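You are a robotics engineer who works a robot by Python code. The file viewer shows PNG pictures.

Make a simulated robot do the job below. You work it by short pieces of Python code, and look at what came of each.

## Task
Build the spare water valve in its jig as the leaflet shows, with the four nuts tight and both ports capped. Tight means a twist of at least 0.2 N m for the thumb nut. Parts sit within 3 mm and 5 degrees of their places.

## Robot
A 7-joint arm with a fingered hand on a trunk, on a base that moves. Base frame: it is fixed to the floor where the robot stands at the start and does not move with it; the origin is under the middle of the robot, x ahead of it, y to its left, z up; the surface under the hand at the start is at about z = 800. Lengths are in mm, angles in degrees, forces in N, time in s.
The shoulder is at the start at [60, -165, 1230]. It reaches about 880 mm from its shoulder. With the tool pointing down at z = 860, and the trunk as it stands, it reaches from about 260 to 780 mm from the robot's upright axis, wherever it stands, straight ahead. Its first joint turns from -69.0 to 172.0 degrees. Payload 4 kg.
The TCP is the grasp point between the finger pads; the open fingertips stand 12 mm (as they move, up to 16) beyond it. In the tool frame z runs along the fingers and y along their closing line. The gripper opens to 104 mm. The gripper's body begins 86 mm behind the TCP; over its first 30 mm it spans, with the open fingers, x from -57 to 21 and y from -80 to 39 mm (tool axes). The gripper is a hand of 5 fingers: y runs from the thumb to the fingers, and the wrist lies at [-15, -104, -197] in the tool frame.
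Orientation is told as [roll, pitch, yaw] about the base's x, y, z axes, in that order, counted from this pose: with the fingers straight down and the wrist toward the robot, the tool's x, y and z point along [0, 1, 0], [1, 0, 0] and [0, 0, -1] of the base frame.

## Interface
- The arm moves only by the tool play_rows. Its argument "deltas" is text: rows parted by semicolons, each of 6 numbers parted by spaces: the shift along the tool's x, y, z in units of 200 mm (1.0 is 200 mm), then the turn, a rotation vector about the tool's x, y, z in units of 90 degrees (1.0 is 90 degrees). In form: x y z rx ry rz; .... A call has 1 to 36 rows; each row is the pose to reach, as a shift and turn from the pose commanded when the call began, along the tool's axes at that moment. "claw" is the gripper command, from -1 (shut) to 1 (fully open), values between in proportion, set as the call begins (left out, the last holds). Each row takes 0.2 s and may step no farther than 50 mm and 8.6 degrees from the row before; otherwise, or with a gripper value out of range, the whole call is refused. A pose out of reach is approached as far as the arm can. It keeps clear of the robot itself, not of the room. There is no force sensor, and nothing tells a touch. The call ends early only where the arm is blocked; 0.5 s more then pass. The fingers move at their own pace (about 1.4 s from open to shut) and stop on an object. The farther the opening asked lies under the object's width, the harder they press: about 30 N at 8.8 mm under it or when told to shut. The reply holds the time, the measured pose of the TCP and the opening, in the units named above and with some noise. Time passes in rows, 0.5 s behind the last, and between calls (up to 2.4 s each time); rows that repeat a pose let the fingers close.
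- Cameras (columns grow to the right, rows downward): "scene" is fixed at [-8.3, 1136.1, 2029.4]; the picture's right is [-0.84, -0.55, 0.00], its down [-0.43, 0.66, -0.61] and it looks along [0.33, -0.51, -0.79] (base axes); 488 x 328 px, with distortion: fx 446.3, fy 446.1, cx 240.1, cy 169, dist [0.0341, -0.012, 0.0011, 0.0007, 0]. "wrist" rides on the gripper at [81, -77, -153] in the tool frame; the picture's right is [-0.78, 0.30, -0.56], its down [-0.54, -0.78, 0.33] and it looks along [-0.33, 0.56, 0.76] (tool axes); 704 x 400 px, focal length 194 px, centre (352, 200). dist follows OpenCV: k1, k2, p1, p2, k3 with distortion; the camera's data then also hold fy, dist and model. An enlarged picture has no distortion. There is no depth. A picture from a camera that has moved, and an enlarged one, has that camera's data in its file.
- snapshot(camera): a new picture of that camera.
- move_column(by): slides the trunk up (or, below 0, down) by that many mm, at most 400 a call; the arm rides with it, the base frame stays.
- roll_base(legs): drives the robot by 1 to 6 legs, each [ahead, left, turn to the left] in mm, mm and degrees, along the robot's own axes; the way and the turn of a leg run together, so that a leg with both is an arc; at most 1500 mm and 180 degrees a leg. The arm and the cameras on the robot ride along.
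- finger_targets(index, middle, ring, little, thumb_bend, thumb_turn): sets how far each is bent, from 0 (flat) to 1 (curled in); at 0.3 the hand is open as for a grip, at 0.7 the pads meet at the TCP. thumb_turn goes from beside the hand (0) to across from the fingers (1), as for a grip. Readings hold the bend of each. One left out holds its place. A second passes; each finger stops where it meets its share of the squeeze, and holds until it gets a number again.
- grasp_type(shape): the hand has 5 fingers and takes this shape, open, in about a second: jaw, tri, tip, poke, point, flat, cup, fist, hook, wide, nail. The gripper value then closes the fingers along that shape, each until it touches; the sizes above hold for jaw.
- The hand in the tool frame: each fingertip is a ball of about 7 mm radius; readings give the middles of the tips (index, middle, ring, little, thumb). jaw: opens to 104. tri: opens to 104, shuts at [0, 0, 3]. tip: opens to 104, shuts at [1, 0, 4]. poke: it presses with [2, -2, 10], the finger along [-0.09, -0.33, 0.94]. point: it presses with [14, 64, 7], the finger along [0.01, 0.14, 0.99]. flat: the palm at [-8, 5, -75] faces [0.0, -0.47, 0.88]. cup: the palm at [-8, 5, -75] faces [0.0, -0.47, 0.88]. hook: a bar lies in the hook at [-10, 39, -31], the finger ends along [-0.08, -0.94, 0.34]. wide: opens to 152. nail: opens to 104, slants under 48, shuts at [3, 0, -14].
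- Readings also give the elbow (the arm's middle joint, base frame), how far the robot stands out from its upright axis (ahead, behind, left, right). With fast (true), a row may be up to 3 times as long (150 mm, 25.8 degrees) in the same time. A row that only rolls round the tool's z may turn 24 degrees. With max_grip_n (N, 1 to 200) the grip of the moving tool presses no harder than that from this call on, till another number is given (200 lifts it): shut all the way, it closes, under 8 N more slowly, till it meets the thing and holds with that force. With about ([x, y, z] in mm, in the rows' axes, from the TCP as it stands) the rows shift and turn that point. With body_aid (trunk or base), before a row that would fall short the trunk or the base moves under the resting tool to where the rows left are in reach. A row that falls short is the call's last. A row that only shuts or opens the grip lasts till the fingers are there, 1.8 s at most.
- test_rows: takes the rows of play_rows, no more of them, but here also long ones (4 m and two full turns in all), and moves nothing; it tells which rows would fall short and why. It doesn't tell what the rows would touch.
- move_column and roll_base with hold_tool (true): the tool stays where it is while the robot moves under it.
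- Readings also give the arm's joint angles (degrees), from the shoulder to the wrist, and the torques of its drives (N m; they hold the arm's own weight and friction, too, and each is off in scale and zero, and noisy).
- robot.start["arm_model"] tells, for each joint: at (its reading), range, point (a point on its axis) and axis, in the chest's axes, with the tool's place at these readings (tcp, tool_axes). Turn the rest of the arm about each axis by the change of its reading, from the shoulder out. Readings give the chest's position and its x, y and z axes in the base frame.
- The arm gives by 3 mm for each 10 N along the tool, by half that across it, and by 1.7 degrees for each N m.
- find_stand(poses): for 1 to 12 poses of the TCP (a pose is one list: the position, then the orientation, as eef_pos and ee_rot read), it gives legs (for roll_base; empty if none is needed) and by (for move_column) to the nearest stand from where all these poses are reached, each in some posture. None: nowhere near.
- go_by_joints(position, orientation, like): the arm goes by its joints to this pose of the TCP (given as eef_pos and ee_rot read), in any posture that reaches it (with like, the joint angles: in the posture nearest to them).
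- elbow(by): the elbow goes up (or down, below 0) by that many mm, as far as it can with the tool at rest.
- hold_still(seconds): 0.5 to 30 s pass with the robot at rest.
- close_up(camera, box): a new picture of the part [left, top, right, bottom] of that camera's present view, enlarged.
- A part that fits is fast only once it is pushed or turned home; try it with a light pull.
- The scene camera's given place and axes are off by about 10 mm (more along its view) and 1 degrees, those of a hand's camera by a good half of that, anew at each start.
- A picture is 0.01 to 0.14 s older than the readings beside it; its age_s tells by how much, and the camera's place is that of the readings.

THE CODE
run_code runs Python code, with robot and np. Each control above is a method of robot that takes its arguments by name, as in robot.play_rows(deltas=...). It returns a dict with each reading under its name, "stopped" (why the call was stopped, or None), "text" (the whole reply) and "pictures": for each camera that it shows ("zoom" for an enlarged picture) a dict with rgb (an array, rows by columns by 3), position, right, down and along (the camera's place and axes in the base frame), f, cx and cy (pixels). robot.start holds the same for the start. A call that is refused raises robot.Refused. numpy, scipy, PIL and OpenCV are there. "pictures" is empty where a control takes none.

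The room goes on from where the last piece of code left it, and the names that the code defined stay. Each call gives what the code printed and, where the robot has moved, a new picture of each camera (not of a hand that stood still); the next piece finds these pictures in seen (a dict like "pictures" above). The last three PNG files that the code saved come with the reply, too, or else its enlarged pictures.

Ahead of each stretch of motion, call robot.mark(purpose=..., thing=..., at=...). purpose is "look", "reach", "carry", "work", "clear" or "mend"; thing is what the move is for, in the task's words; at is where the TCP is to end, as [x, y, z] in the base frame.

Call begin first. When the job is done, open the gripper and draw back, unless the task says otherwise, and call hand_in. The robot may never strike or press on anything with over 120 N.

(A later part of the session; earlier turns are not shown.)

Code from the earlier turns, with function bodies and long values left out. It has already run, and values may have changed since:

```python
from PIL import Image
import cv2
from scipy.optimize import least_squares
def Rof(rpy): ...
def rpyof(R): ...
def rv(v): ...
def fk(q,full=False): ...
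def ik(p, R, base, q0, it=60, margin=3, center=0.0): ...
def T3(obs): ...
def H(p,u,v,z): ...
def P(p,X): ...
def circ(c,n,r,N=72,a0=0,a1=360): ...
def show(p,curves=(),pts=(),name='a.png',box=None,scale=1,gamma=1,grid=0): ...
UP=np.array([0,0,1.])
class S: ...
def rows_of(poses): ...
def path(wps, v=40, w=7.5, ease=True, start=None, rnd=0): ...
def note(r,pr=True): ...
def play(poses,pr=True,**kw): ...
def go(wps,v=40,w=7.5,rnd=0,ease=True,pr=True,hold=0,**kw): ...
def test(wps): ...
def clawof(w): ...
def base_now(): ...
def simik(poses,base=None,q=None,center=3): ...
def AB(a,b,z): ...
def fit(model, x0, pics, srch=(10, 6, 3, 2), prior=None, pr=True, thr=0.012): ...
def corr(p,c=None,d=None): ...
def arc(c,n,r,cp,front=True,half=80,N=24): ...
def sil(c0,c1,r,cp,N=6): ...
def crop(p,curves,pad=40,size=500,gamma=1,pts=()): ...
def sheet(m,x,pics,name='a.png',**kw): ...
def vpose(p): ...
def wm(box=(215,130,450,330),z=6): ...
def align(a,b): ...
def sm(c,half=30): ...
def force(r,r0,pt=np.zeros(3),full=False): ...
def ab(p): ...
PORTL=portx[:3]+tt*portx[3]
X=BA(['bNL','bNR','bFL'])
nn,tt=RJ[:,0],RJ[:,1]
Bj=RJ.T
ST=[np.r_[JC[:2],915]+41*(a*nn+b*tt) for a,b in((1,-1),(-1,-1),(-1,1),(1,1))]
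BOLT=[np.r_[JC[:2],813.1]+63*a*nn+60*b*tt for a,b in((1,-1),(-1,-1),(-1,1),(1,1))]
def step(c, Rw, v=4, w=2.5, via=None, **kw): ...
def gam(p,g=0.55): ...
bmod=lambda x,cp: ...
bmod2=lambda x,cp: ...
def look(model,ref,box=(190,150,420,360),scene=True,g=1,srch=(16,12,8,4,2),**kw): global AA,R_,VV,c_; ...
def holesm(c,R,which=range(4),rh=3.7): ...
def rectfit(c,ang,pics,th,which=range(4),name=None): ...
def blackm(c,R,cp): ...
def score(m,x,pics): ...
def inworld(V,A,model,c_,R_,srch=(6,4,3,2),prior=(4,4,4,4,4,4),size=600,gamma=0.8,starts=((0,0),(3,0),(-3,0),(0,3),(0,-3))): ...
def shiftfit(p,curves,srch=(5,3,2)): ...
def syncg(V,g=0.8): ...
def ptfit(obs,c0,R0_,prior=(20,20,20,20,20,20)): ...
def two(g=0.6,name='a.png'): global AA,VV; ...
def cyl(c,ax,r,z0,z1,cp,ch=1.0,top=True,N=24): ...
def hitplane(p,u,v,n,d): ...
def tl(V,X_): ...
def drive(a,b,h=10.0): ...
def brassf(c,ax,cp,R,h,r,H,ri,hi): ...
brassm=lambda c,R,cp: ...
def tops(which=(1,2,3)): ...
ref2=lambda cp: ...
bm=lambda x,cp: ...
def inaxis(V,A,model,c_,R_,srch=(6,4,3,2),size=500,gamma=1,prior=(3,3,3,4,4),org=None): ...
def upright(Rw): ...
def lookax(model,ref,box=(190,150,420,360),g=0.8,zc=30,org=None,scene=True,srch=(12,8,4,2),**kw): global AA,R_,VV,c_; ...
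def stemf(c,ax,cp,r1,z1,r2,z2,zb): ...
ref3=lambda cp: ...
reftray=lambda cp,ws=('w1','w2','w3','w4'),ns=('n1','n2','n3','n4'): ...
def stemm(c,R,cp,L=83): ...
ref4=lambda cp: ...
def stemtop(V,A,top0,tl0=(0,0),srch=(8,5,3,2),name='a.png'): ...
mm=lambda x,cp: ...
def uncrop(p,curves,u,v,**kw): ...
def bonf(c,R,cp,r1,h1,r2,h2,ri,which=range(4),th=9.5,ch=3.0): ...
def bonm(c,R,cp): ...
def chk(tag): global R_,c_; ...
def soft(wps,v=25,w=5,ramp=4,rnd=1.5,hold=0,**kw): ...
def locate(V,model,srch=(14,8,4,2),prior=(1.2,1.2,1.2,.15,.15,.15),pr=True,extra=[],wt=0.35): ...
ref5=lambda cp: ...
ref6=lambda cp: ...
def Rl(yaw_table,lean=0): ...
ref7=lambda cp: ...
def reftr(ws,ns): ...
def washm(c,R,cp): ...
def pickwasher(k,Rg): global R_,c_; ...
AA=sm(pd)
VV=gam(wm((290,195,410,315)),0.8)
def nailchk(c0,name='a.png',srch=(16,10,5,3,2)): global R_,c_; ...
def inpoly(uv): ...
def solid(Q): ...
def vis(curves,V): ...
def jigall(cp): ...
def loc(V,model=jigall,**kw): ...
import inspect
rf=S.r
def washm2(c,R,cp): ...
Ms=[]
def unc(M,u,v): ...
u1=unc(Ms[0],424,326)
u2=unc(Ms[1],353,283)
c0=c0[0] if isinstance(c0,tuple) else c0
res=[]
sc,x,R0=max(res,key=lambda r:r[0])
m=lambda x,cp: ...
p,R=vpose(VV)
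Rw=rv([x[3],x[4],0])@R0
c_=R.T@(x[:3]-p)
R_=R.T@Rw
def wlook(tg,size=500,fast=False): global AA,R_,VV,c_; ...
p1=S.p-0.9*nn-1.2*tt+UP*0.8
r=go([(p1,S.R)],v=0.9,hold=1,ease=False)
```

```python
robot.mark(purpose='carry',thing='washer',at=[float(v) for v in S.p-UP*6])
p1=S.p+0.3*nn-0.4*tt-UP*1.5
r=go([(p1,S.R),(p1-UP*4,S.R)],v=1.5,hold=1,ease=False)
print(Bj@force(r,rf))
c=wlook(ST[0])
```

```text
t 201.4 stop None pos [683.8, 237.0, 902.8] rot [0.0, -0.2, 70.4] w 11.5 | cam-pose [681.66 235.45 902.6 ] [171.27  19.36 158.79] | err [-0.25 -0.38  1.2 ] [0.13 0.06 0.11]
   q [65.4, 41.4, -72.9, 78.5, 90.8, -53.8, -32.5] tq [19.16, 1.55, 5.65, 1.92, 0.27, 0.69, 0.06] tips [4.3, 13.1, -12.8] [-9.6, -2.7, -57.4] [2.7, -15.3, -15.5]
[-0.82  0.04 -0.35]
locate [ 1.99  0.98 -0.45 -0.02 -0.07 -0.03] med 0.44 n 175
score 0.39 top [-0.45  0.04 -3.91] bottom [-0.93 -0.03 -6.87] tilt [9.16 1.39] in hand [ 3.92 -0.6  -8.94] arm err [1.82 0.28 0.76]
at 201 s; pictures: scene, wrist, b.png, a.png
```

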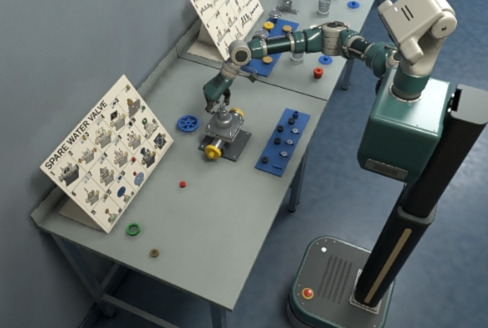

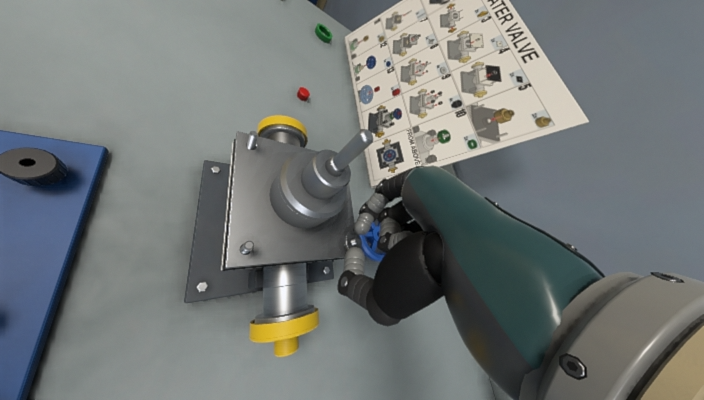

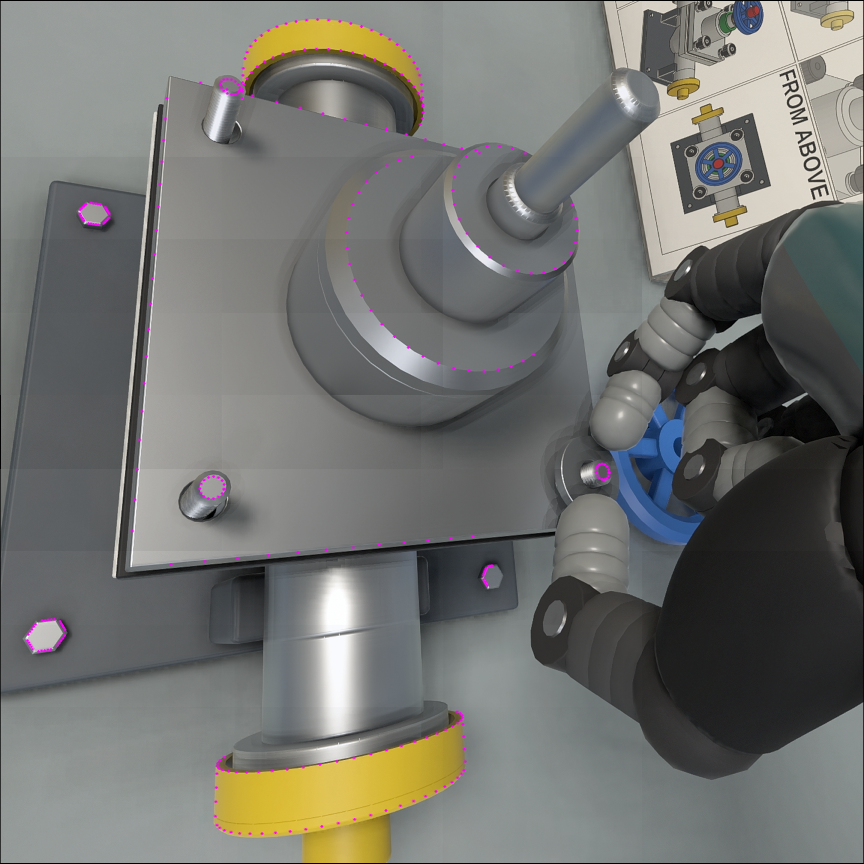

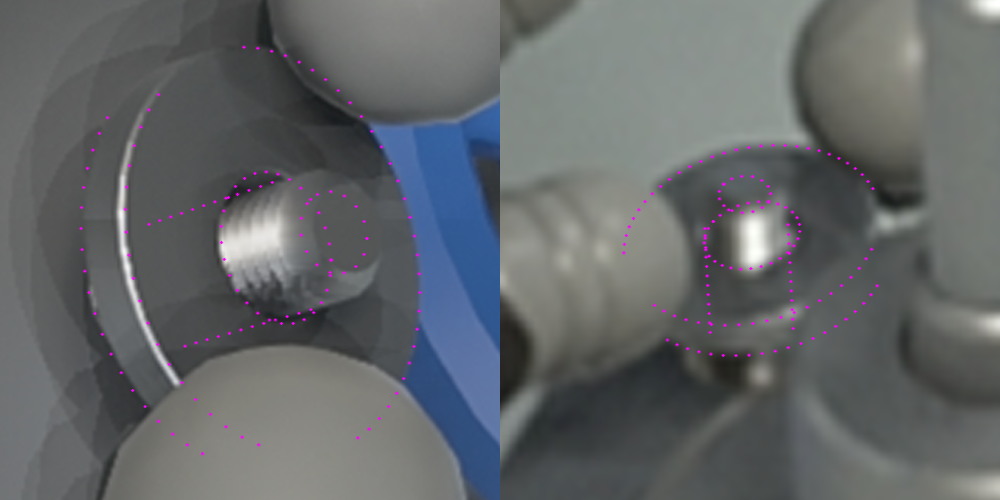

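```python
r=go([(S.p-UP*3.5,S.R)],v=2,ease=False)
robot.mark(purpose='clear',thing='washer',at=[float(v) for v in S.p])
r=play([(S.p,S.R)],claw=clawof(29))
VV=gam(wm((300,195,420,300)),0.8);AA=gam(sm(ST[0]),0.8)
Image.fromarray(np.hstack([cv2.resize(VV['rgb'],(570,500)),crop(AA,[circ(ST[0]-UP*13,UP,9.5,24)],size=500,pad=40)])).save('a.png')
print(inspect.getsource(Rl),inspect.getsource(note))
w3=X['w3'];
for nm,seq in dict(FL=[(w3+UP*100,Rl(90)),(w3-UP*8,Rl(105)),(ST[3]+UP*90,Rl(128)),(ST[3]-UP*10,Rl(128))],
  NR=[(X['w2']+UP*100,Rl(70)),(X['w2']-UP*8,Rl(70)),(ST[1]+UP*60,Rl(-15)),(ST[1]-UP*10,Rl(-15))],
  NL=[(X['w1']+UP*100,Rl(-20)),(X['w1']-UP*8,Rl(-80)),(ST[2]+UP*60,Rl(-105)),(ST[2]-UP*10,Rl(-105))]).items():
    print(nm);simik(seq);test(seq)
```

```text
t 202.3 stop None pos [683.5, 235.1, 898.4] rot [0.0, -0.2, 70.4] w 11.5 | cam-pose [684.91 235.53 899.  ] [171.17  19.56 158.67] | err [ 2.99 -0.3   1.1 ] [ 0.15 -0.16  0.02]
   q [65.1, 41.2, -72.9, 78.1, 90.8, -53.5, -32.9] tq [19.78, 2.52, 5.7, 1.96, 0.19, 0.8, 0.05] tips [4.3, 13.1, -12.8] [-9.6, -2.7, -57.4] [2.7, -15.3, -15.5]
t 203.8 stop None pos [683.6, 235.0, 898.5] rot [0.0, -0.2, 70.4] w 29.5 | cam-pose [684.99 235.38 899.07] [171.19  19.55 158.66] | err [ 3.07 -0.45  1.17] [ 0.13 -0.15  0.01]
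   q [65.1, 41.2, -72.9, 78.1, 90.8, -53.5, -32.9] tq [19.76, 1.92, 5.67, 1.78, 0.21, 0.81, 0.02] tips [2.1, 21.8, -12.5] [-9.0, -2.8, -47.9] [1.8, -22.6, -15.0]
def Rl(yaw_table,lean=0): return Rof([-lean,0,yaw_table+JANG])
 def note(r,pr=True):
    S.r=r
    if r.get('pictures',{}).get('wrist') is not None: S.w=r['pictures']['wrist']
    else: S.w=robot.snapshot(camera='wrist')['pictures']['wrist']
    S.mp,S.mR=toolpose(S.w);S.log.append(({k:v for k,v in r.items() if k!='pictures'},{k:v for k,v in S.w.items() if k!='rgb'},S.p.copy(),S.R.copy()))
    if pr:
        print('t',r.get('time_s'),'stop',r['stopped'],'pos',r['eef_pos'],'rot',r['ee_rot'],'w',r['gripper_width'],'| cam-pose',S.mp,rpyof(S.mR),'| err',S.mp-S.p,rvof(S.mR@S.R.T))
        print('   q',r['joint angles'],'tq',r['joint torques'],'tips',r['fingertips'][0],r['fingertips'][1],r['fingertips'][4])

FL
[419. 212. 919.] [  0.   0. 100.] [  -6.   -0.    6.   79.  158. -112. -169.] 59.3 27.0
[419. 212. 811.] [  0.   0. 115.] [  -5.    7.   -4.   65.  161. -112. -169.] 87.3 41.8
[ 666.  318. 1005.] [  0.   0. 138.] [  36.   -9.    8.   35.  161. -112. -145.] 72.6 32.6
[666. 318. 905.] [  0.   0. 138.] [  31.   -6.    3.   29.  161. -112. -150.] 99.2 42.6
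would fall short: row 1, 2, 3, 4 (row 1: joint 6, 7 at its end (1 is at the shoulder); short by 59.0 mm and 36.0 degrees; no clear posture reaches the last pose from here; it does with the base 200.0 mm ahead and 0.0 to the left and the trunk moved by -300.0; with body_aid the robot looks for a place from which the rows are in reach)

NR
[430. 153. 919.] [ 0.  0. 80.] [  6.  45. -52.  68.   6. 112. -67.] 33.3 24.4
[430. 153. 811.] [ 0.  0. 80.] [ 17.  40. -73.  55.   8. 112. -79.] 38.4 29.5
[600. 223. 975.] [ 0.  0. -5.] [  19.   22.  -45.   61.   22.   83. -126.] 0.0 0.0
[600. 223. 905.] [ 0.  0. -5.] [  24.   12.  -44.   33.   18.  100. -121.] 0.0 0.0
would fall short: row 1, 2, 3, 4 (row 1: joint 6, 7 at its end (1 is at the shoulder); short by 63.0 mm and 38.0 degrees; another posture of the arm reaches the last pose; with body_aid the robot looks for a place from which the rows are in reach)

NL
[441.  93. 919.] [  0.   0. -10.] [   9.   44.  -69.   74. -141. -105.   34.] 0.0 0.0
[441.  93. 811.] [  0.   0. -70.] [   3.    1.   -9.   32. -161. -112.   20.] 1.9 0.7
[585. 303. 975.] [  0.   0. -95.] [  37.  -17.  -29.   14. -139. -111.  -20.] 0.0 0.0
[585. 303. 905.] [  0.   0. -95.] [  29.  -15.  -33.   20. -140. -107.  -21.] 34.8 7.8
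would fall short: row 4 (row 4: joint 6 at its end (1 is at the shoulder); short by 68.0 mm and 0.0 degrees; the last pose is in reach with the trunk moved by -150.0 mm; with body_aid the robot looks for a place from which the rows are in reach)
at 204 s; pictures: scene, wrist, a.png
```

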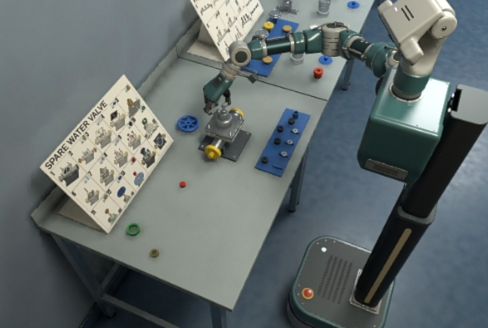

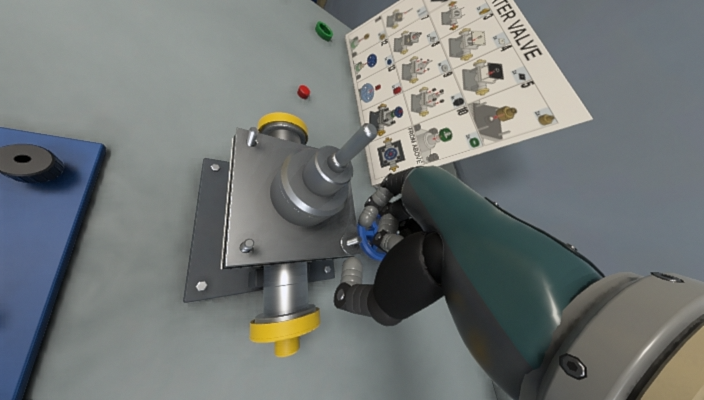

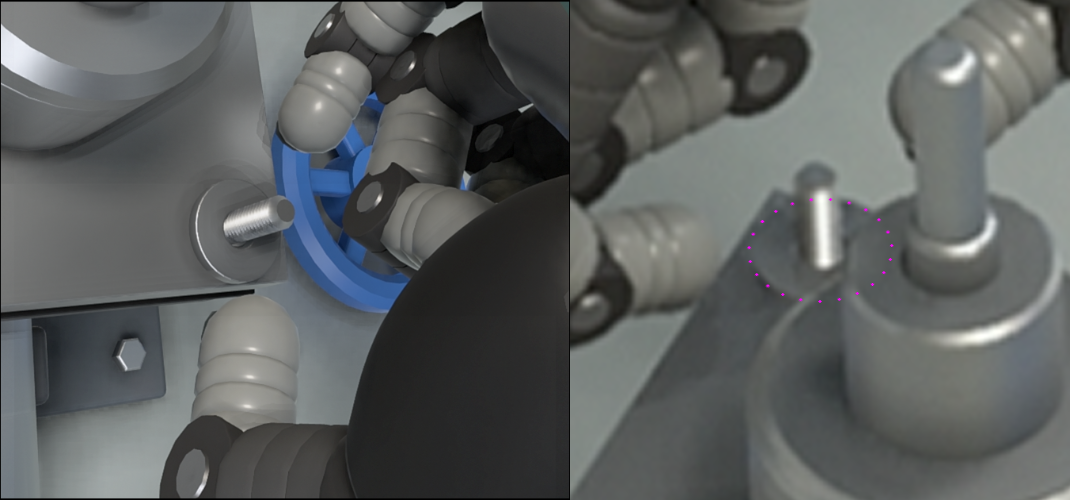

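```python
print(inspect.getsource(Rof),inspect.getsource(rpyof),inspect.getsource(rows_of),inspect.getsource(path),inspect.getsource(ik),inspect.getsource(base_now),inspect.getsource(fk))
R0=np.array([[0,1,0],[1,0,0],[0,0,-1.]]).T
print(rpyof(S.R),rpyof(Rl(60)))
for nm,seq in dict(FL=[(w3+UP*100,Rl(90)),(w3-UP*8,Rl(105)),(ST[3]+UP*90,Rl(128)),(ST[3]-UP*10,Rl(128))],
  NR=[(X['w2']+UP*100,Rl(70)),(X['w2']-UP*8,Rl(70)),(ST[1]+UP*60,Rl(-15)),(ST[1]-UP*10,Rl(-15))],
  NL=[(X['w1']+UP*100,Rl(-20)),(X['w1']-UP*8,Rl(-80)),(ST[2]+UP*60,Rl(-105)),(ST[2]-UP*10,Rl(-105))]).items():
    print(nm);simik(seq);test(seq)
```

```text
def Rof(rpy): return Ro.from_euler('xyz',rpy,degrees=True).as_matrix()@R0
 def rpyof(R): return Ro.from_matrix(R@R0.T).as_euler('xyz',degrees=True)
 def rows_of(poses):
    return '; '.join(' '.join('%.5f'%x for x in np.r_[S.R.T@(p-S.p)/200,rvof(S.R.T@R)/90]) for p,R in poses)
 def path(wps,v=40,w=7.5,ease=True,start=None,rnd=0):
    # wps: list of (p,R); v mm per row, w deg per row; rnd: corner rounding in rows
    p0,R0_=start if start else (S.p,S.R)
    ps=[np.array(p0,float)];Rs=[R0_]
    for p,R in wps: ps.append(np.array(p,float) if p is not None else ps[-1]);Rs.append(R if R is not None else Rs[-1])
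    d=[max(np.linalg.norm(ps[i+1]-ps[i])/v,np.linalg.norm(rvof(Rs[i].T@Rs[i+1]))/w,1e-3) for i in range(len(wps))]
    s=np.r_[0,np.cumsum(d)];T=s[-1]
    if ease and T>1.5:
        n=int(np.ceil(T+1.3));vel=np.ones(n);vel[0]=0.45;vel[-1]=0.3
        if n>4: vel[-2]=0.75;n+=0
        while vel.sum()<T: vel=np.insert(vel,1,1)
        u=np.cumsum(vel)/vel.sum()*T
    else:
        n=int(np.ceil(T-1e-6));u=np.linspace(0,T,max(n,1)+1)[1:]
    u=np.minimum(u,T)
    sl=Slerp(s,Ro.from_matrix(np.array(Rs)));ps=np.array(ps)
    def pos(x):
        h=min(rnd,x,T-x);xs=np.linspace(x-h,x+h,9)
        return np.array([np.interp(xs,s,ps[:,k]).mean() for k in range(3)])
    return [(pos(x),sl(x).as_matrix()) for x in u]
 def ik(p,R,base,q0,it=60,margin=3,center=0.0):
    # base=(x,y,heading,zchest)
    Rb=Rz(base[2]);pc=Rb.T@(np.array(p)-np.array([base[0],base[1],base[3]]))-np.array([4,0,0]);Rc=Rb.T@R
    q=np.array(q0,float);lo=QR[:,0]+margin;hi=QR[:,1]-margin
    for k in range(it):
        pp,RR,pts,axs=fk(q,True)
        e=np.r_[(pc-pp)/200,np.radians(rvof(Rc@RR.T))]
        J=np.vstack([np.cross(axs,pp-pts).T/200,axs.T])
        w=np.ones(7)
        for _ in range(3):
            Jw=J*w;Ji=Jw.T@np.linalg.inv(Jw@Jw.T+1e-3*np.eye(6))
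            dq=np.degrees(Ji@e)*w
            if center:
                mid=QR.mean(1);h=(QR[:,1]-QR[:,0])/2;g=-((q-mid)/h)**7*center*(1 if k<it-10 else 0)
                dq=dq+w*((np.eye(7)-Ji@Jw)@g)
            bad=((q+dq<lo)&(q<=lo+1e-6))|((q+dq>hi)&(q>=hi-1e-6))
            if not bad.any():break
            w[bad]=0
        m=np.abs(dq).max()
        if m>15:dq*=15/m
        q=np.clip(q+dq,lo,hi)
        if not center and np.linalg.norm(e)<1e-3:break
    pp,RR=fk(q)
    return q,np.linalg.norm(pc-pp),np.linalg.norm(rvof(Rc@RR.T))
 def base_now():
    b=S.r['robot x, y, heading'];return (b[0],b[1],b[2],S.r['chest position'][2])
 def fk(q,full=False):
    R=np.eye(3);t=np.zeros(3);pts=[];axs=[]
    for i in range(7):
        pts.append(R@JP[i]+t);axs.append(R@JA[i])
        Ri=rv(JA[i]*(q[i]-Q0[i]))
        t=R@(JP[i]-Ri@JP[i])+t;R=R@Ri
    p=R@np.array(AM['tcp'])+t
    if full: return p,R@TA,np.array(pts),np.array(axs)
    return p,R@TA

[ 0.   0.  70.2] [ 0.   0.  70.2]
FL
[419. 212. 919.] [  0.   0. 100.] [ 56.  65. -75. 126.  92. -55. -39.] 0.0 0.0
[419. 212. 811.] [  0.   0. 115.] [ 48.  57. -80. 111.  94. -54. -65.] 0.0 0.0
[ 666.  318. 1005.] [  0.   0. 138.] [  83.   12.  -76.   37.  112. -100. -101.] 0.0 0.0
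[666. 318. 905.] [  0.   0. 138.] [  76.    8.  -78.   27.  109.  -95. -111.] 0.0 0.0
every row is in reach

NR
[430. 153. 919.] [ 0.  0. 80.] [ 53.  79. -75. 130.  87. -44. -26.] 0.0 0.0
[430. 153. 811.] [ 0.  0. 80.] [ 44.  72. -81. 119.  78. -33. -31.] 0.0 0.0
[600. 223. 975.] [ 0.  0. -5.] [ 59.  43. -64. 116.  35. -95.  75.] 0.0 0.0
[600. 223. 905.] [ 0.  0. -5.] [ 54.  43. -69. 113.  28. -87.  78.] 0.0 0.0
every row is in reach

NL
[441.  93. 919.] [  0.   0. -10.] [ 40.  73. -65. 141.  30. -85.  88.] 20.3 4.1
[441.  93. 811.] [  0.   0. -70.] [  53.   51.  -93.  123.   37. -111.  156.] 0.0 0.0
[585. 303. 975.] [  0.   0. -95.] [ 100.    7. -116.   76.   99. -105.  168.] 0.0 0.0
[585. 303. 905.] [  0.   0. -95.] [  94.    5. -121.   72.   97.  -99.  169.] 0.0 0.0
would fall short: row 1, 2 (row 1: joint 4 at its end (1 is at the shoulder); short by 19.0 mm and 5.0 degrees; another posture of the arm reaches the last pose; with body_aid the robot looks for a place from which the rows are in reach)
at 204 s; pictures: scene, wrist
```

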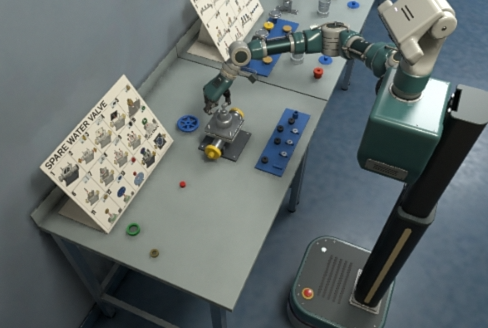

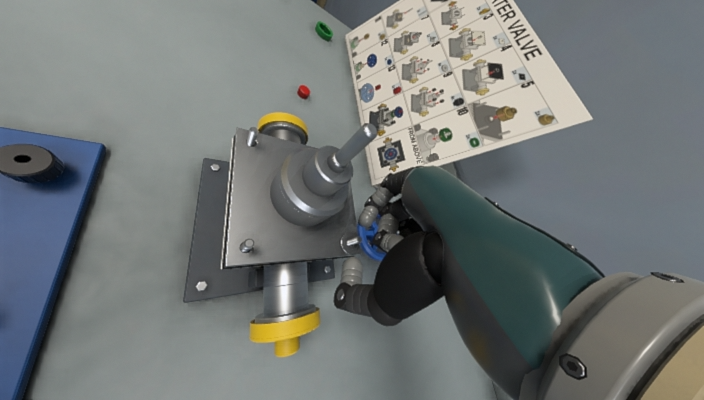

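```python
NP=np.array([2.7,-0.5,-8.0])
def wpose(k,yaw,dz=0): R=Rl(yaw);return (X[k]-R@NP+UP*dz,R)
pg,Rg=wpose('w3',102)
robot.mark(purpose='clear',thing='washer',at=[float(v) for v in S.p+UP*90])
p0=S.p.copy()
wps=[(p0+UP*40,S.R),(p0+UP*100-nn*15,Rl(64)),(p0+UP*100-nn*110,Rl(78)),(pg+UP*75+nn*15,Rl(100)),(pg+UP*20,Rg)]
ps=path(wps,40,7.5,True,rnd=0.9);print(len(ps))
play(ps[:3],pr=False) if False else None
robot.mark(purpose='reach',thing='washer',at=[float(v) for v in pg])
r=play(ps+[ps[-1]])
def wpick_look(k,ws,ns,box=(200,130,440,370)):
    global VV
    VV=gam(wm(box),0.8);mdl=reftr([w for w in ws],ns)
    cv=vis(mdl(None),VV);locate(VV,lambda cp:cv,srch=(20,12,6,3,2),prior=(2,2,1.2,.15,.15,.15))
    p,R=vpose(VV);show(VV,cv,name='b.png',scale=0.6)
    print('washer in tool',R.T@(X[k]-p),'arm err',Bj@(p-S.p));return p,R
wpick_look('w3',['w1','w2','w3'],['n1','n2','n3','n4'])
```

```text
13
t 206.8 stop None pos [422.8, 209.9, 826.9] rot [-0.3, 0.1, 112.5] w 29.5 | cam-pose [424.32 210.02 826.93] [ -0.29   0.13 112.27] | err [ 2.61 -3.07 -4.47] [-0.01 -0.32  0.07]
   q [49.2, 57.4, -78.9, 113.6, 92.0, -53.7, -59.0] tq [12.45, 4.07, 4.7, 3.15, 0.27, 0.62, 0.07] tips [2.1, 21.8, -12.5] [-8.4, -3.9, -46.8] [1.8, -22.6, -15.0]
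locate [-0.05  0.99  0.15 -0.   -0.    0.  ] med 0.25 n 31
washer in tool [4.32 2.42 7.65] arm err [ 2.15 -2.5  -4.32]
at 207 s; pictures: scene, wrist, b.png
```

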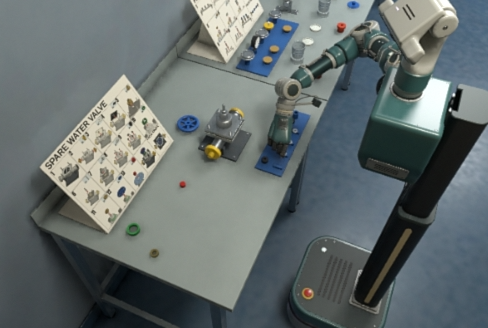

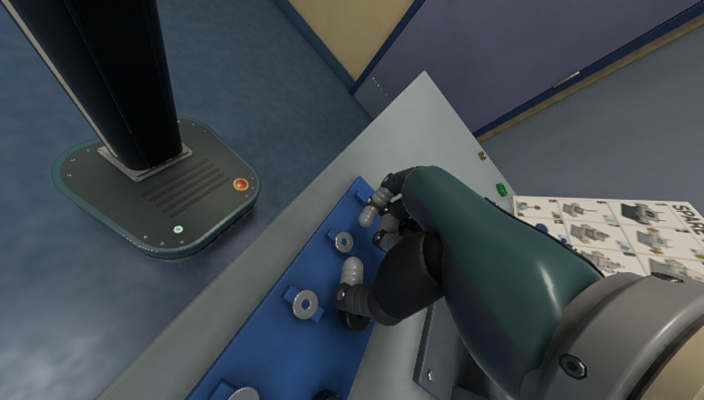

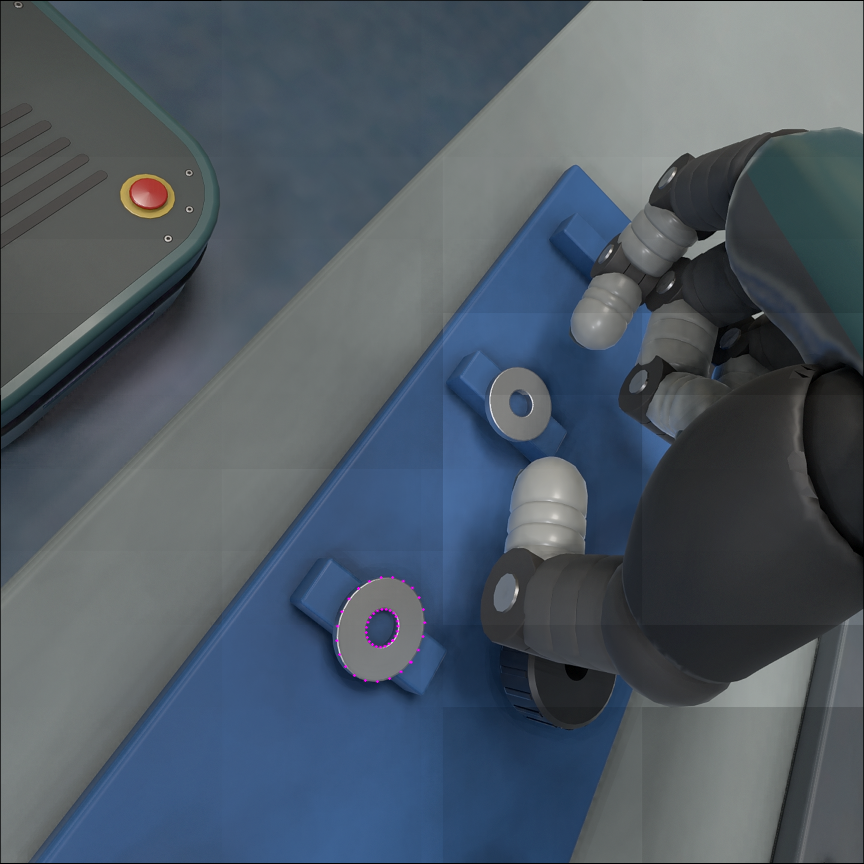

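```python
def wpick_look(k,others,box=(270,170,390,350)):
    global VV
    VV=gam(wm(box),0.8);cv=[circ(X[j],UP,r_,24) for j in [k]+others for r_ in(9.5,3.45)]
    locate(VV,lambda cp:cv,srch=(20,12,6,3,2),prior=(2,2,1.0,.15,.15,.15))
    p,R=vpose(VV);show(VV,cv,name='b.png',scale=0.6)
    print('washer in tool',R.T@(X[k]-p),'arm err',Bj@(p-S.p));return p,R
r=robot.snapshot(camera='wrist');print(r['text'][:200])
wpick_look('w3',['w2'])
for l in S.log[-12:]: print(l[0].get('time_s'),np.array(l[0]['eef_pos'])-l[2],l[0]['chest position'])
```

```text
taken
locate [-0.16  0.94  0.52  0.01  0.   -0.01] med 0.22 n 69
washer in tool [4.2  2.42 8.02] arm err [ 2.04 -2.53 -3.95]
189.0 [-1.78  1.19 -1.1 ] [55.6, 240.2, 1233.5]
190.3 [ 0.59 -0.2   1.  ] [55.6, 240.1, 1233.4]
192.9 [0.49 0.   1.4 ] [55.6, 240.1, 1233.4]
193.7 [-2.11  1.5   2.1 ] [55.6, 240.2, 1233.4]
197.4 [ 1.92 -1.68  0.9 ] [56.8, 239.1, 1232.0]
198.4 [ 2.28 -0.43  0.8 ] [56.8, 239.1, 1232.0]
199.6 [1.98 1.09 2.  ] [55.4, 239.3, 1231.8]
200.4 [1.65 1.03 1.5 ] [56.1, 238.8, 1231.4]
201.4 [1.89 1.17 1.4 ] [55.9, 239.0, 1231.5]
202.3 [ 1.59 -0.73  0.5 ] [55.7, 239.0, 1231.5]
203.8 [ 1.69 -0.83  0.6 ] [55.8, 239.0, 1231.5]
206.8 [ 1.09 -3.19 -4.5 ] [54.7, 238.6, 1235.2]
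at 207 s; pictures: b.png
```

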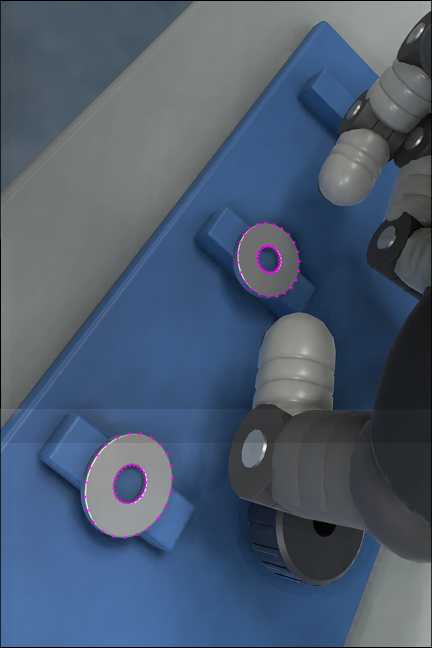

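```python
syncg(VV,0.75)
r=go([(pg+UP*5,Rg),(pg+UP*0.3,Rg)],v=6,hold=1)
wpick_look('w3',['w2'])
```

```text
t 208.1 stop None pos [420.4, 212.5, 813.2] rot [0.1, 0.0, 112.5] w 29.5 | cam-pose [421.47 213.02 814.46] [  0.26   0.13 112.22] | err [-0.24 -0.07  2.75] [-0.22  0.19  0.02]
   q [49.8, 56.4, -81.4, 112.2, 91.9, -52.2, -59.3] tq [12.98, 3.64, 4.77, 2.87, 0.36, 0.51, 0.01] tips [2.1, 21.8, -12.5] [-8.4, -3.9, -46.8] [1.8, -22.6, -15.0]
locate [ 0.21  0.94 -0.81 -0.01 -0.    0.  ] med 0.3 n 74
washer in tool [ 3.03 -1.33 -5.74] arm err [0.13 0.86 1.94]
at 208 s; pictures: scene, wrist, b.png
```

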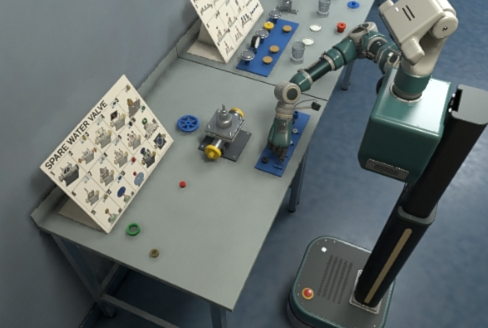

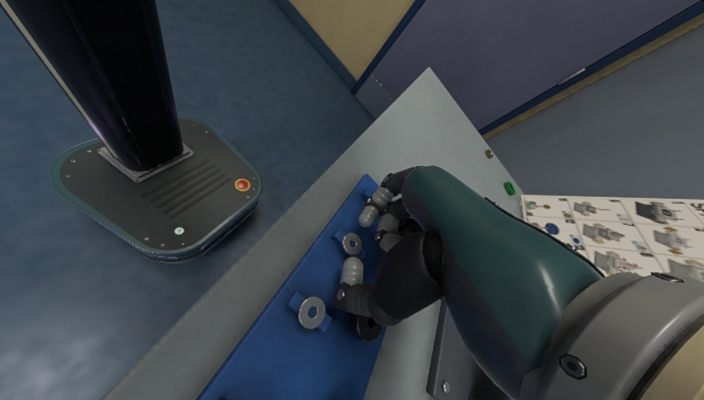

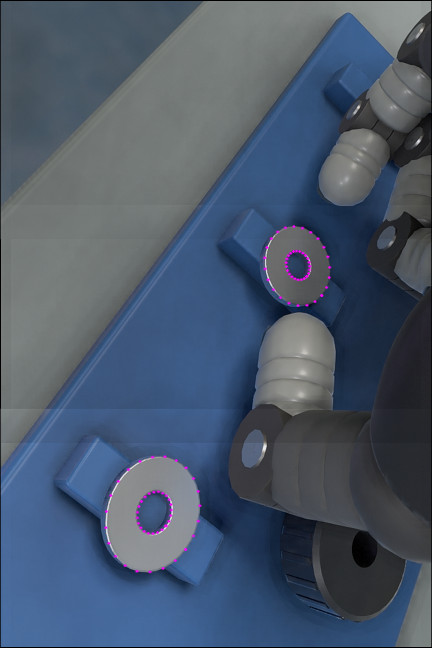

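```python
p1=S.p-UP*2.3-S.R[:,1]*0.5
r=play([(p1,S.R)]*6,claw=-1,max_grip_n=5)
print(r['gripper_width'],r['fingertips'])
robot.mark(purpose='carry',thing='washer',at=[float(v) for v in ST[3]-UP*10])
r=play([(p1+UP*z,S.R) for z in (4,12,20)])
Image.fromarray(nailchk(np.array([2.9,-1.2,-7.5]))).save('a.png')
```

```text
t 209.8 stop None pos [422.2, 212.6, 812.6] rot [0.1, 0.1, 112.4] w 0.7 | cam-pose [421.18 212.87 813.34] [  0.31   0.17 112.33] | err [-0.71  0.24  3.93] [-0.27  0.22  0.13]
   q [49.7, 56.5, -81.4, 112.2, 91.9, -52.2, -59.5] tq [12.45, 3.75, 4.35, 3.08, 0.38, 0.71, 0.04] tips [3.9, 6.9, -11.8] [-8.4, -3.9, -46.8] [2.0, -10.0, -14.6]
0.7 [[3.9, 6.9, -11.8], [-8.4, -3.9, -46.8], [-25.4, -6.5, -55.1], [-36.0, -8.0, -62.5], [2.0, -10.0, -14.6]]
t 210.9 stop None pos [422.1, 213.1, 831.4] rot [0.1, 0.0, 112.5] w 0.0 | cam-pose [422.34 213.74 829.64] [  0.34   0.2  112.32] | err [0.44 1.12 0.24] [-0.32  0.24  0.12]
   q [51.1, 57.3, -80.4, 114.1, 92.6, -53.7, -57.9] tq [13.19, 3.79, 5.0, 2.59, 0.4, 0.51, 0.04] tips [4.5, 4.8, -14.1] [-8.1, -3.4, -54.5] [3.0, -8.9, -16.8]
fit [  4.23  -3.74 -10.95 -25.46  -0.32   0.  ] med 0.28 n 28
in hand [  4.23  -3.74 -10.95] tilt [  9.02 -22.92]
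at 211 s; pictures: scene, wrist, a.png
```

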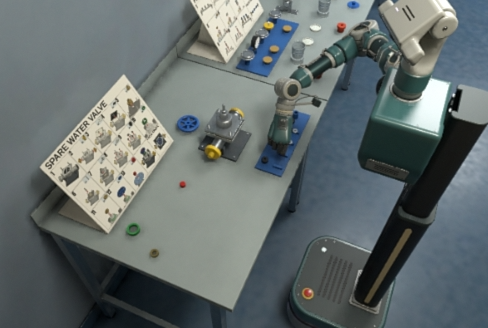

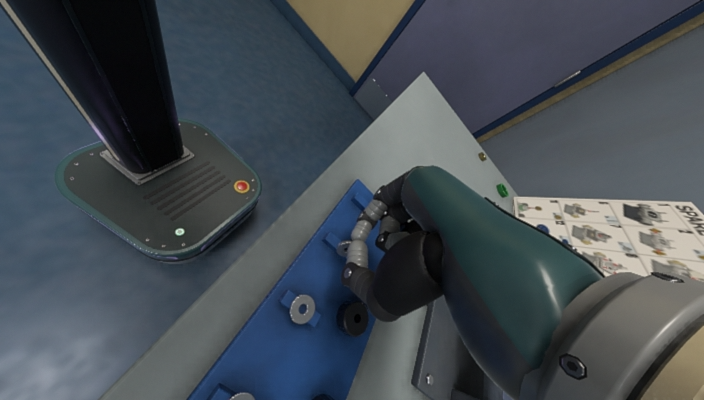

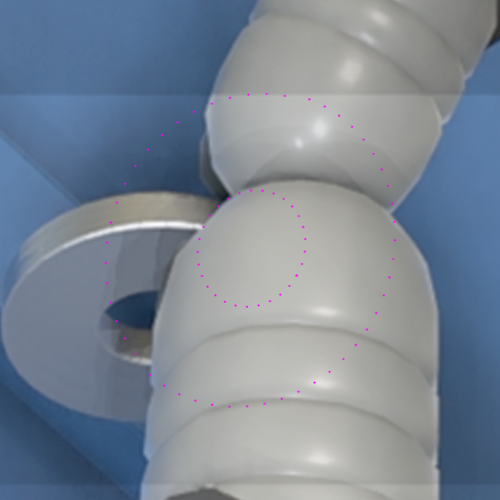

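```python
VV=gam(wm((270,170,390,350)),0.8);AA=gam(sm(X['w3']),0.8)
cv=[circ(X[j],UP,r_,24) for j in ['w2'] for r_ in(9.5,3.45)]
locate(VV,lambda cp:cv,srch=(20,12,6,3,2),prior=(2,2,1.0,.15,.15,.15))
Image.fromarray(np.hstack([crop(VV,[circ(X['w3']-UP*5,UP,20,24)],size=700,pad=10),crop(AA,[circ(X['w3']-UP*5,UP,30,24)],size=700,pad=10)])).save('a.png')
show(VV,cv,name='b.png',scale=0.8)
```

```text
locate [ 0.33  0.14  0.16 -0.   -0.    0.  ] med 0.27 n 32
at 211 s; pictures: a.png, b.png
```

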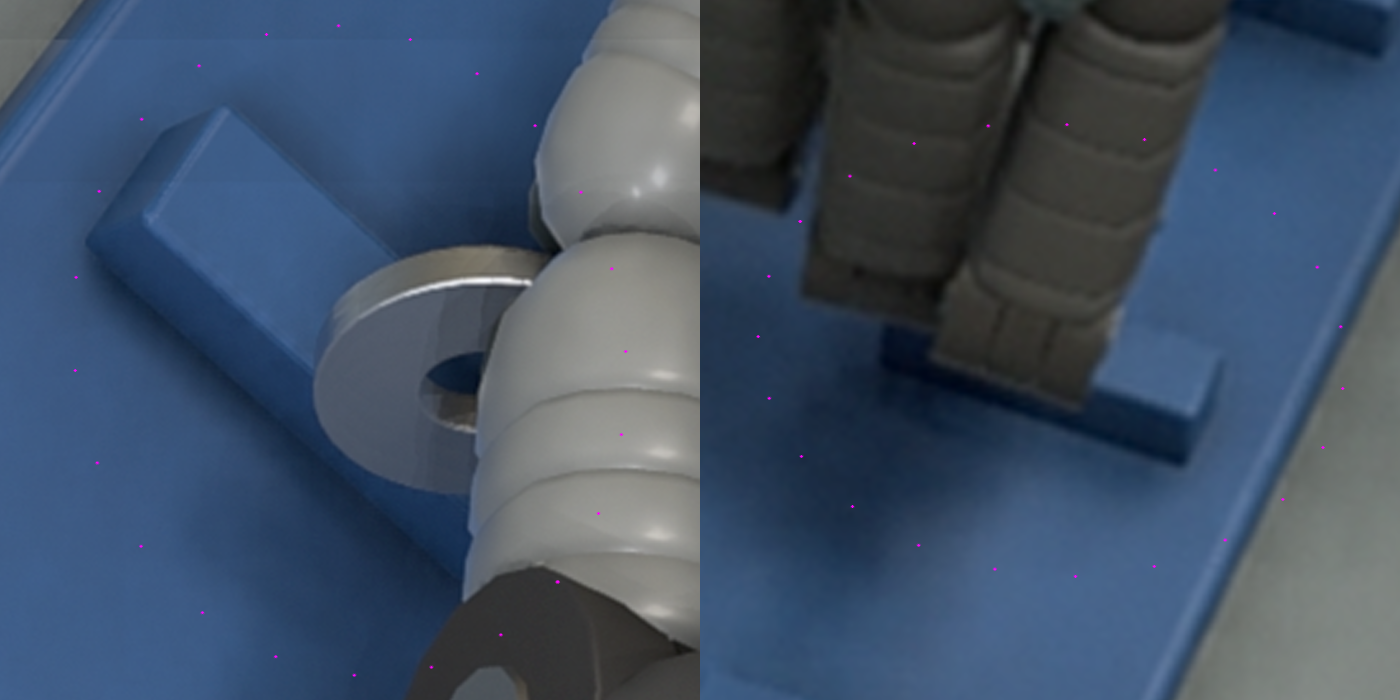

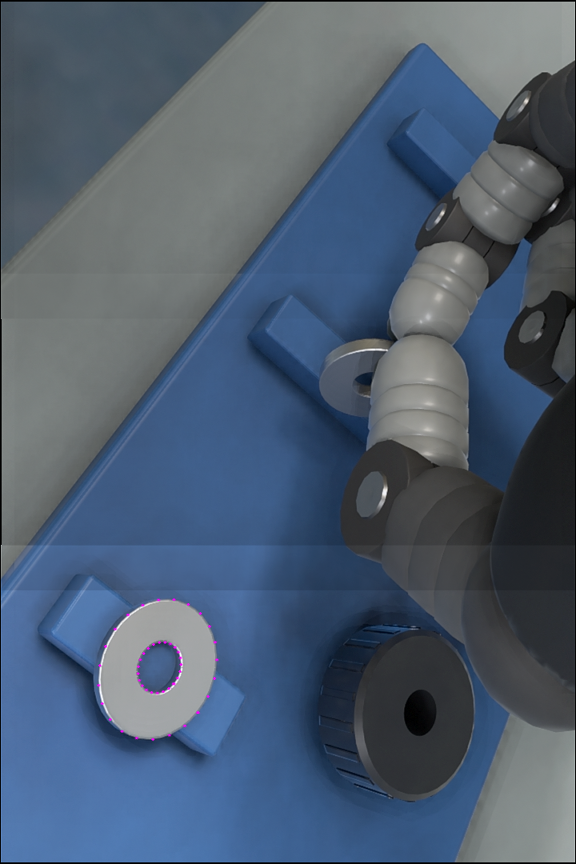

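```python
crop(VV,[circ(X['w3']-UP*5,UP,20,24)],size=700,pad=10);M_=crop.M.copy()
face=np.array([(315,390),(328,338),(370,303),(430,283),(490,277),(530,281),(330,440),(370,472),(420,489),(465,493)],float)
back=np.array([(350,287),(400,258),(460,245),(520,248)],float);hole=np.array([(420,395),(440,365),(480,352),(440,425),(470,432)],float)
def fitw(x0):
    def res(y):
        nz=np.array([np.sin(y[3])*np.cos(y[4]),np.sin(y[3])*np.sin(y[4]),np.cos(y[3])]);out=[]
        for pts,cv in ((face,circ(y[:3],nz,9.4,720)),(back,circ(y[:3]-nz*2.9,nz,9.5,720)),(hole,circ(y[:3],nz,3.55,720))):
            uv=P(VV,cv)*M_[0,0]+M_[:,2];out+=list(np.linalg.norm(uv[None]-pts[:,None],axis=2).min(1))
        return np.array(out)
    o=least_squares(res,x0,diff_step=1e-3,x_scale=[1,1,1,.1,.1]) if False else least_squares(lambda d:res(x0+d),np.zeros(5),x_scale=[1,1,1,.1,.1],jac='3-point',diff_step=None)
    return x0+o.x,np.sqrt(np.mean(o.fun**2))
ph,Rh=vpose(VV);out=[]
for z in (812,820,826):
  for th in (0.5,1.0,1.5):
    for az in (-2.5,-1.5,-0.5):
        cc=H(VV,*unc(M_,480,392),z);y,e=fitw(np.r_[cc,th,az]);out.append((e,y))
out.sort(key=lambda o:o[0])
for e,y in out[:5]:
    nz=np.array([np.sin(y[3])*np.cos(y[4]),np.sin(y[3])*np.sin(y[4]),np.cos(y[3])])
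    print(round(e,2),y[:3],Bj@(y[:3]-X['w3']),'n',Bj@nz,'tool',Rh.T@(y[:3]-ph),Rh.T@nz)
Image.fromarray(crop(VV,[circ(X['w3']-UP*5,UP,20,24)],size=300,pad=10)).save('a.png')
```

```text
3.22 [422.95 207.78 827.71] [ 2.82 -4.39  8.3 ] n [ 0.25 -0.86  0.44] tool [ 2.05 -5.74  2.13] [-0.06 -0.9  -0.44]
3.22 [422.94 207.76 827.75] [ 2.8  -4.41  8.34] n [ 0.25 -0.86  0.44] tool [ 2.07 -5.76  2.09] [-0.06 -0.9  -0.44]
3.22 [422.98 207.83 827.62] [ 2.85 -4.35  8.22] n [ 0.25 -0.86  0.45] tool [ 2.01 -5.71  2.21] [-0.06 -0.89 -0.44]
3.22 [422.92 207.73 827.81] [ 2.78 -4.44  8.41] n [ 0.25 -0.86  0.44] tool [ 2.1  -5.78  2.03] [-0.06 -0.9  -0.44]
3.22 [423.01 207.9  827.49] [ 2.9  -4.28  8.09] n [ 0.24 -0.86  0.45] tool [ 1.95 -5.65  2.35] [-0.06 -0.89 -0.44]
at 211 s; pictures: a.png
```

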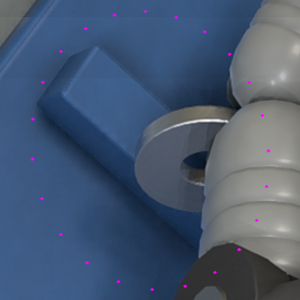

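```python
pl=AB(545,245,813.0);Rg=S.R.copy();ey=Rg[:,1]
print(ab(S.p),[ab(b) for b in BOLT],ab(PORTL))
robot.mark(purpose='mend',thing='washer',at=[float(v) for v in pl-UP*15])
r=soft([(S.p+UP*18+nn*12+tt*12,Rg),(pl+UP*34-nn*5-tt*5,Rg),(pl+UP*3,Rg)],v=22,ramp=2,rnd=1,hold=1)
VV=gam(wm((300,195,420,300)),0.8);AA=gam(sm(pl),0.8)
Image.fromarray(np.hstack([cv2.resize(VV['rgb'],(570,500)),crop(AA,[circ(pl,UP,20,24)],size=500,pad=40)])).save('a.png')
```

```text
[453. 135. 829.] [array([733.,  94., 813.]), array([607.,  94., 813.]), array([607., 214., 813.]), array([733., 214., 813.])] [670. 256. 850.]
t 213.4 stop None pos [492.1, 339.9, 818.8] rot [-0.1, -0.2, 112.5] w 0.0 | cam-pose [492.63 339.55 819.03] [  0.09  -0.11 112.29] | err [-0.37  1.91  3.03] [0.07 0.12 0.09]
   q [56.1, 33.5, -80.2, 92.5, 91.3, -57.1, -54.9] tq [16.76, 1.13, 5.39, 3.21, 0.28, 0.7, 0.01] tips [4.5, 4.8, -14.1] [-8.1, -3.4, -54.5] [3.0, -8.9, -16.8]
at 213 s; pictures: scene, wrist, a.png
```

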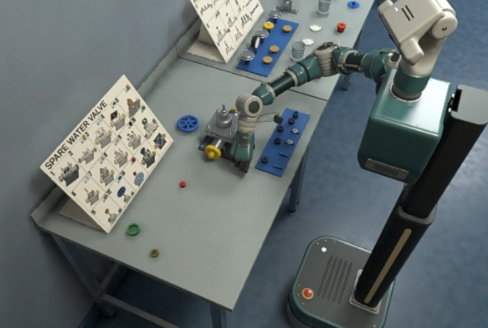

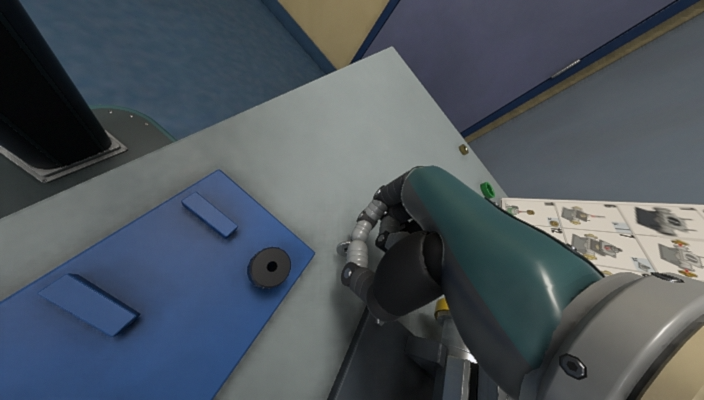

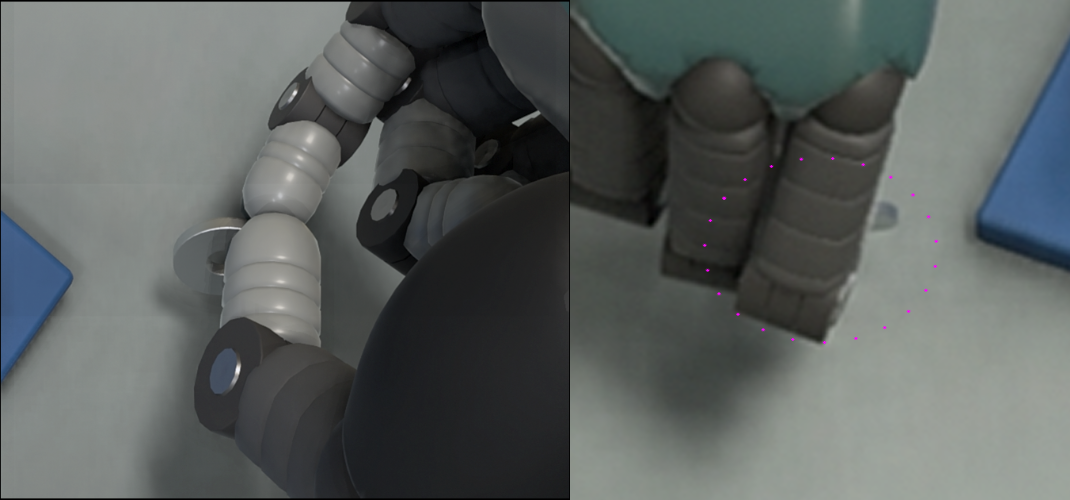

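```python
S.p=S.p+np.array([0,1.2,2.6])
b0=np.r_[S.p[:2],812.0];rf=S.r
wps=[(b0+ey*dy+UP*dz,Rg) for dy,dz in((0,1.5),(3.9,-2.5),(7.2,-6.2),(9.5,-10.6),(10.5,-14.2))]
r=go(wps,v=4,ease=False,hold=1);print(Bj@force(r,rf))
V1=gam(wm((300,195,420,300)),0.8)
Image.fromarray(V1['rgb']).save('a.png')
```

```text
t 215.5 stop None pos [489.6, 347.9, 798.2] rot [-0.1, -0.2, 112.5] w 0.0 | cam-pose [489.04 348.05 797.85] [ -0.07  -0.04 112.31] | err [ 0.   -0.51  0.05] [ 0.06 -0.05  0.11]
   q [54.5, 31.4, -80.8, 90.0, 89.9, -55.6, -55.8] tq [17.15, 1.1, 4.97, 3.15, 0.34, 0.57, 0.04] tips [4.1, 3.8, -14.4] [-7.5, -2.6, -56.1] [3.6, -8.0, -15.8]
[-0.55 -0.32 -0.05]
at 215 s; pictures: scene, wrist, a.png
```

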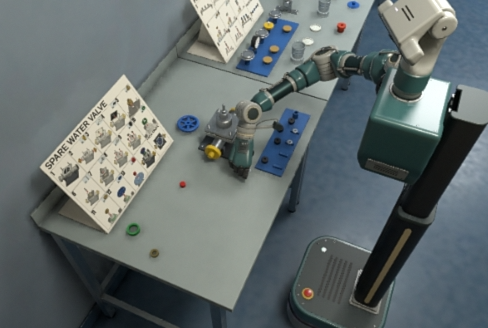

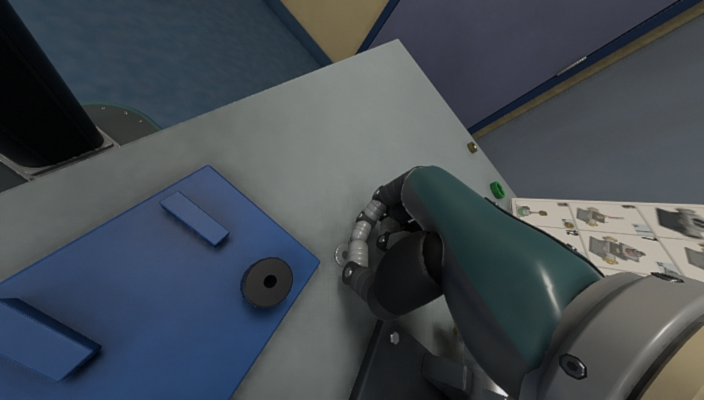

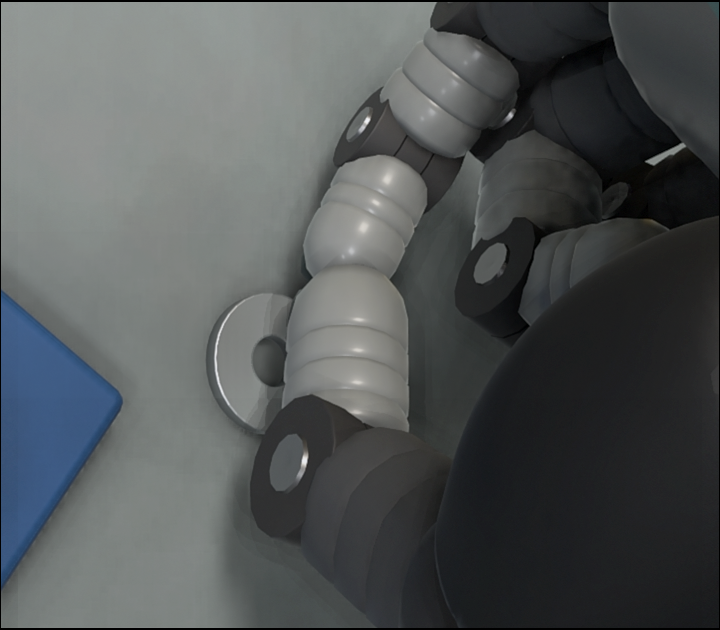

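```python
ph,Rh=vpose(V1);cw=H(V1,272,361,803.3);print(Rh.T@(cw-ph))
d=Rh.T@(cw-ph)-NP;d[2]=0
p1=S.p+S.R@d
r=play([(S.p+UP*3,Rg),(S.p+UP*5,Rg),(S.p+UP*5+0.5*(p1-S.p),Rg),(p1+UP*5,Rg),(p1+UP*4,Rg)],claw=clawof(29))
VV=gam(wm((300,195,420,300)),0.8)
def flatfit(V,c0,z):
    m=lambda y,cp:washm2(np.r_[y,z],np.eye(3),cp)
    y=fit(m,c0[:2],[V],srch=(16,10,5,3,2));Image.fromarray(crop(V,m(y,corr(V)['position']),size=500,pad=80)).save('a.png');return np.r_[y,z]
cw=flatfit(VV,cw,803.3);ph,Rh=vpose(VV);print(Rh.T@(cw-ph))
```

```text
[  6.11 -13.6   -5.47]
t 216.8 stop None pos [490.5, 335.6, 803.5] rot [-0.1, -0.3, 112.5] w 28.4 | cam-pose [489.49 334.59 802.3 ] [  0.02   0.06 112.27] | err [-1.34 -0.55  0.5 ] [-0.06 -0.01  0.07]
   q [54.4, 33.5, -80.2, 91.6, 90.6, -56.2, -56.4] tq [16.37, 1.48, 5.15, 3.25, 0.29, 0.65, 0.05] tips [1.6, 21.7, -12.8] [-8.9, -3.9, -47.9] [2.6, -21.8, -15.0]
fit [488.22 332.6 ] med 0.46 n 70
[ 1.93 -1.36 -1.  ]
at 217 s; pictures: scene, wrist, a.png
```

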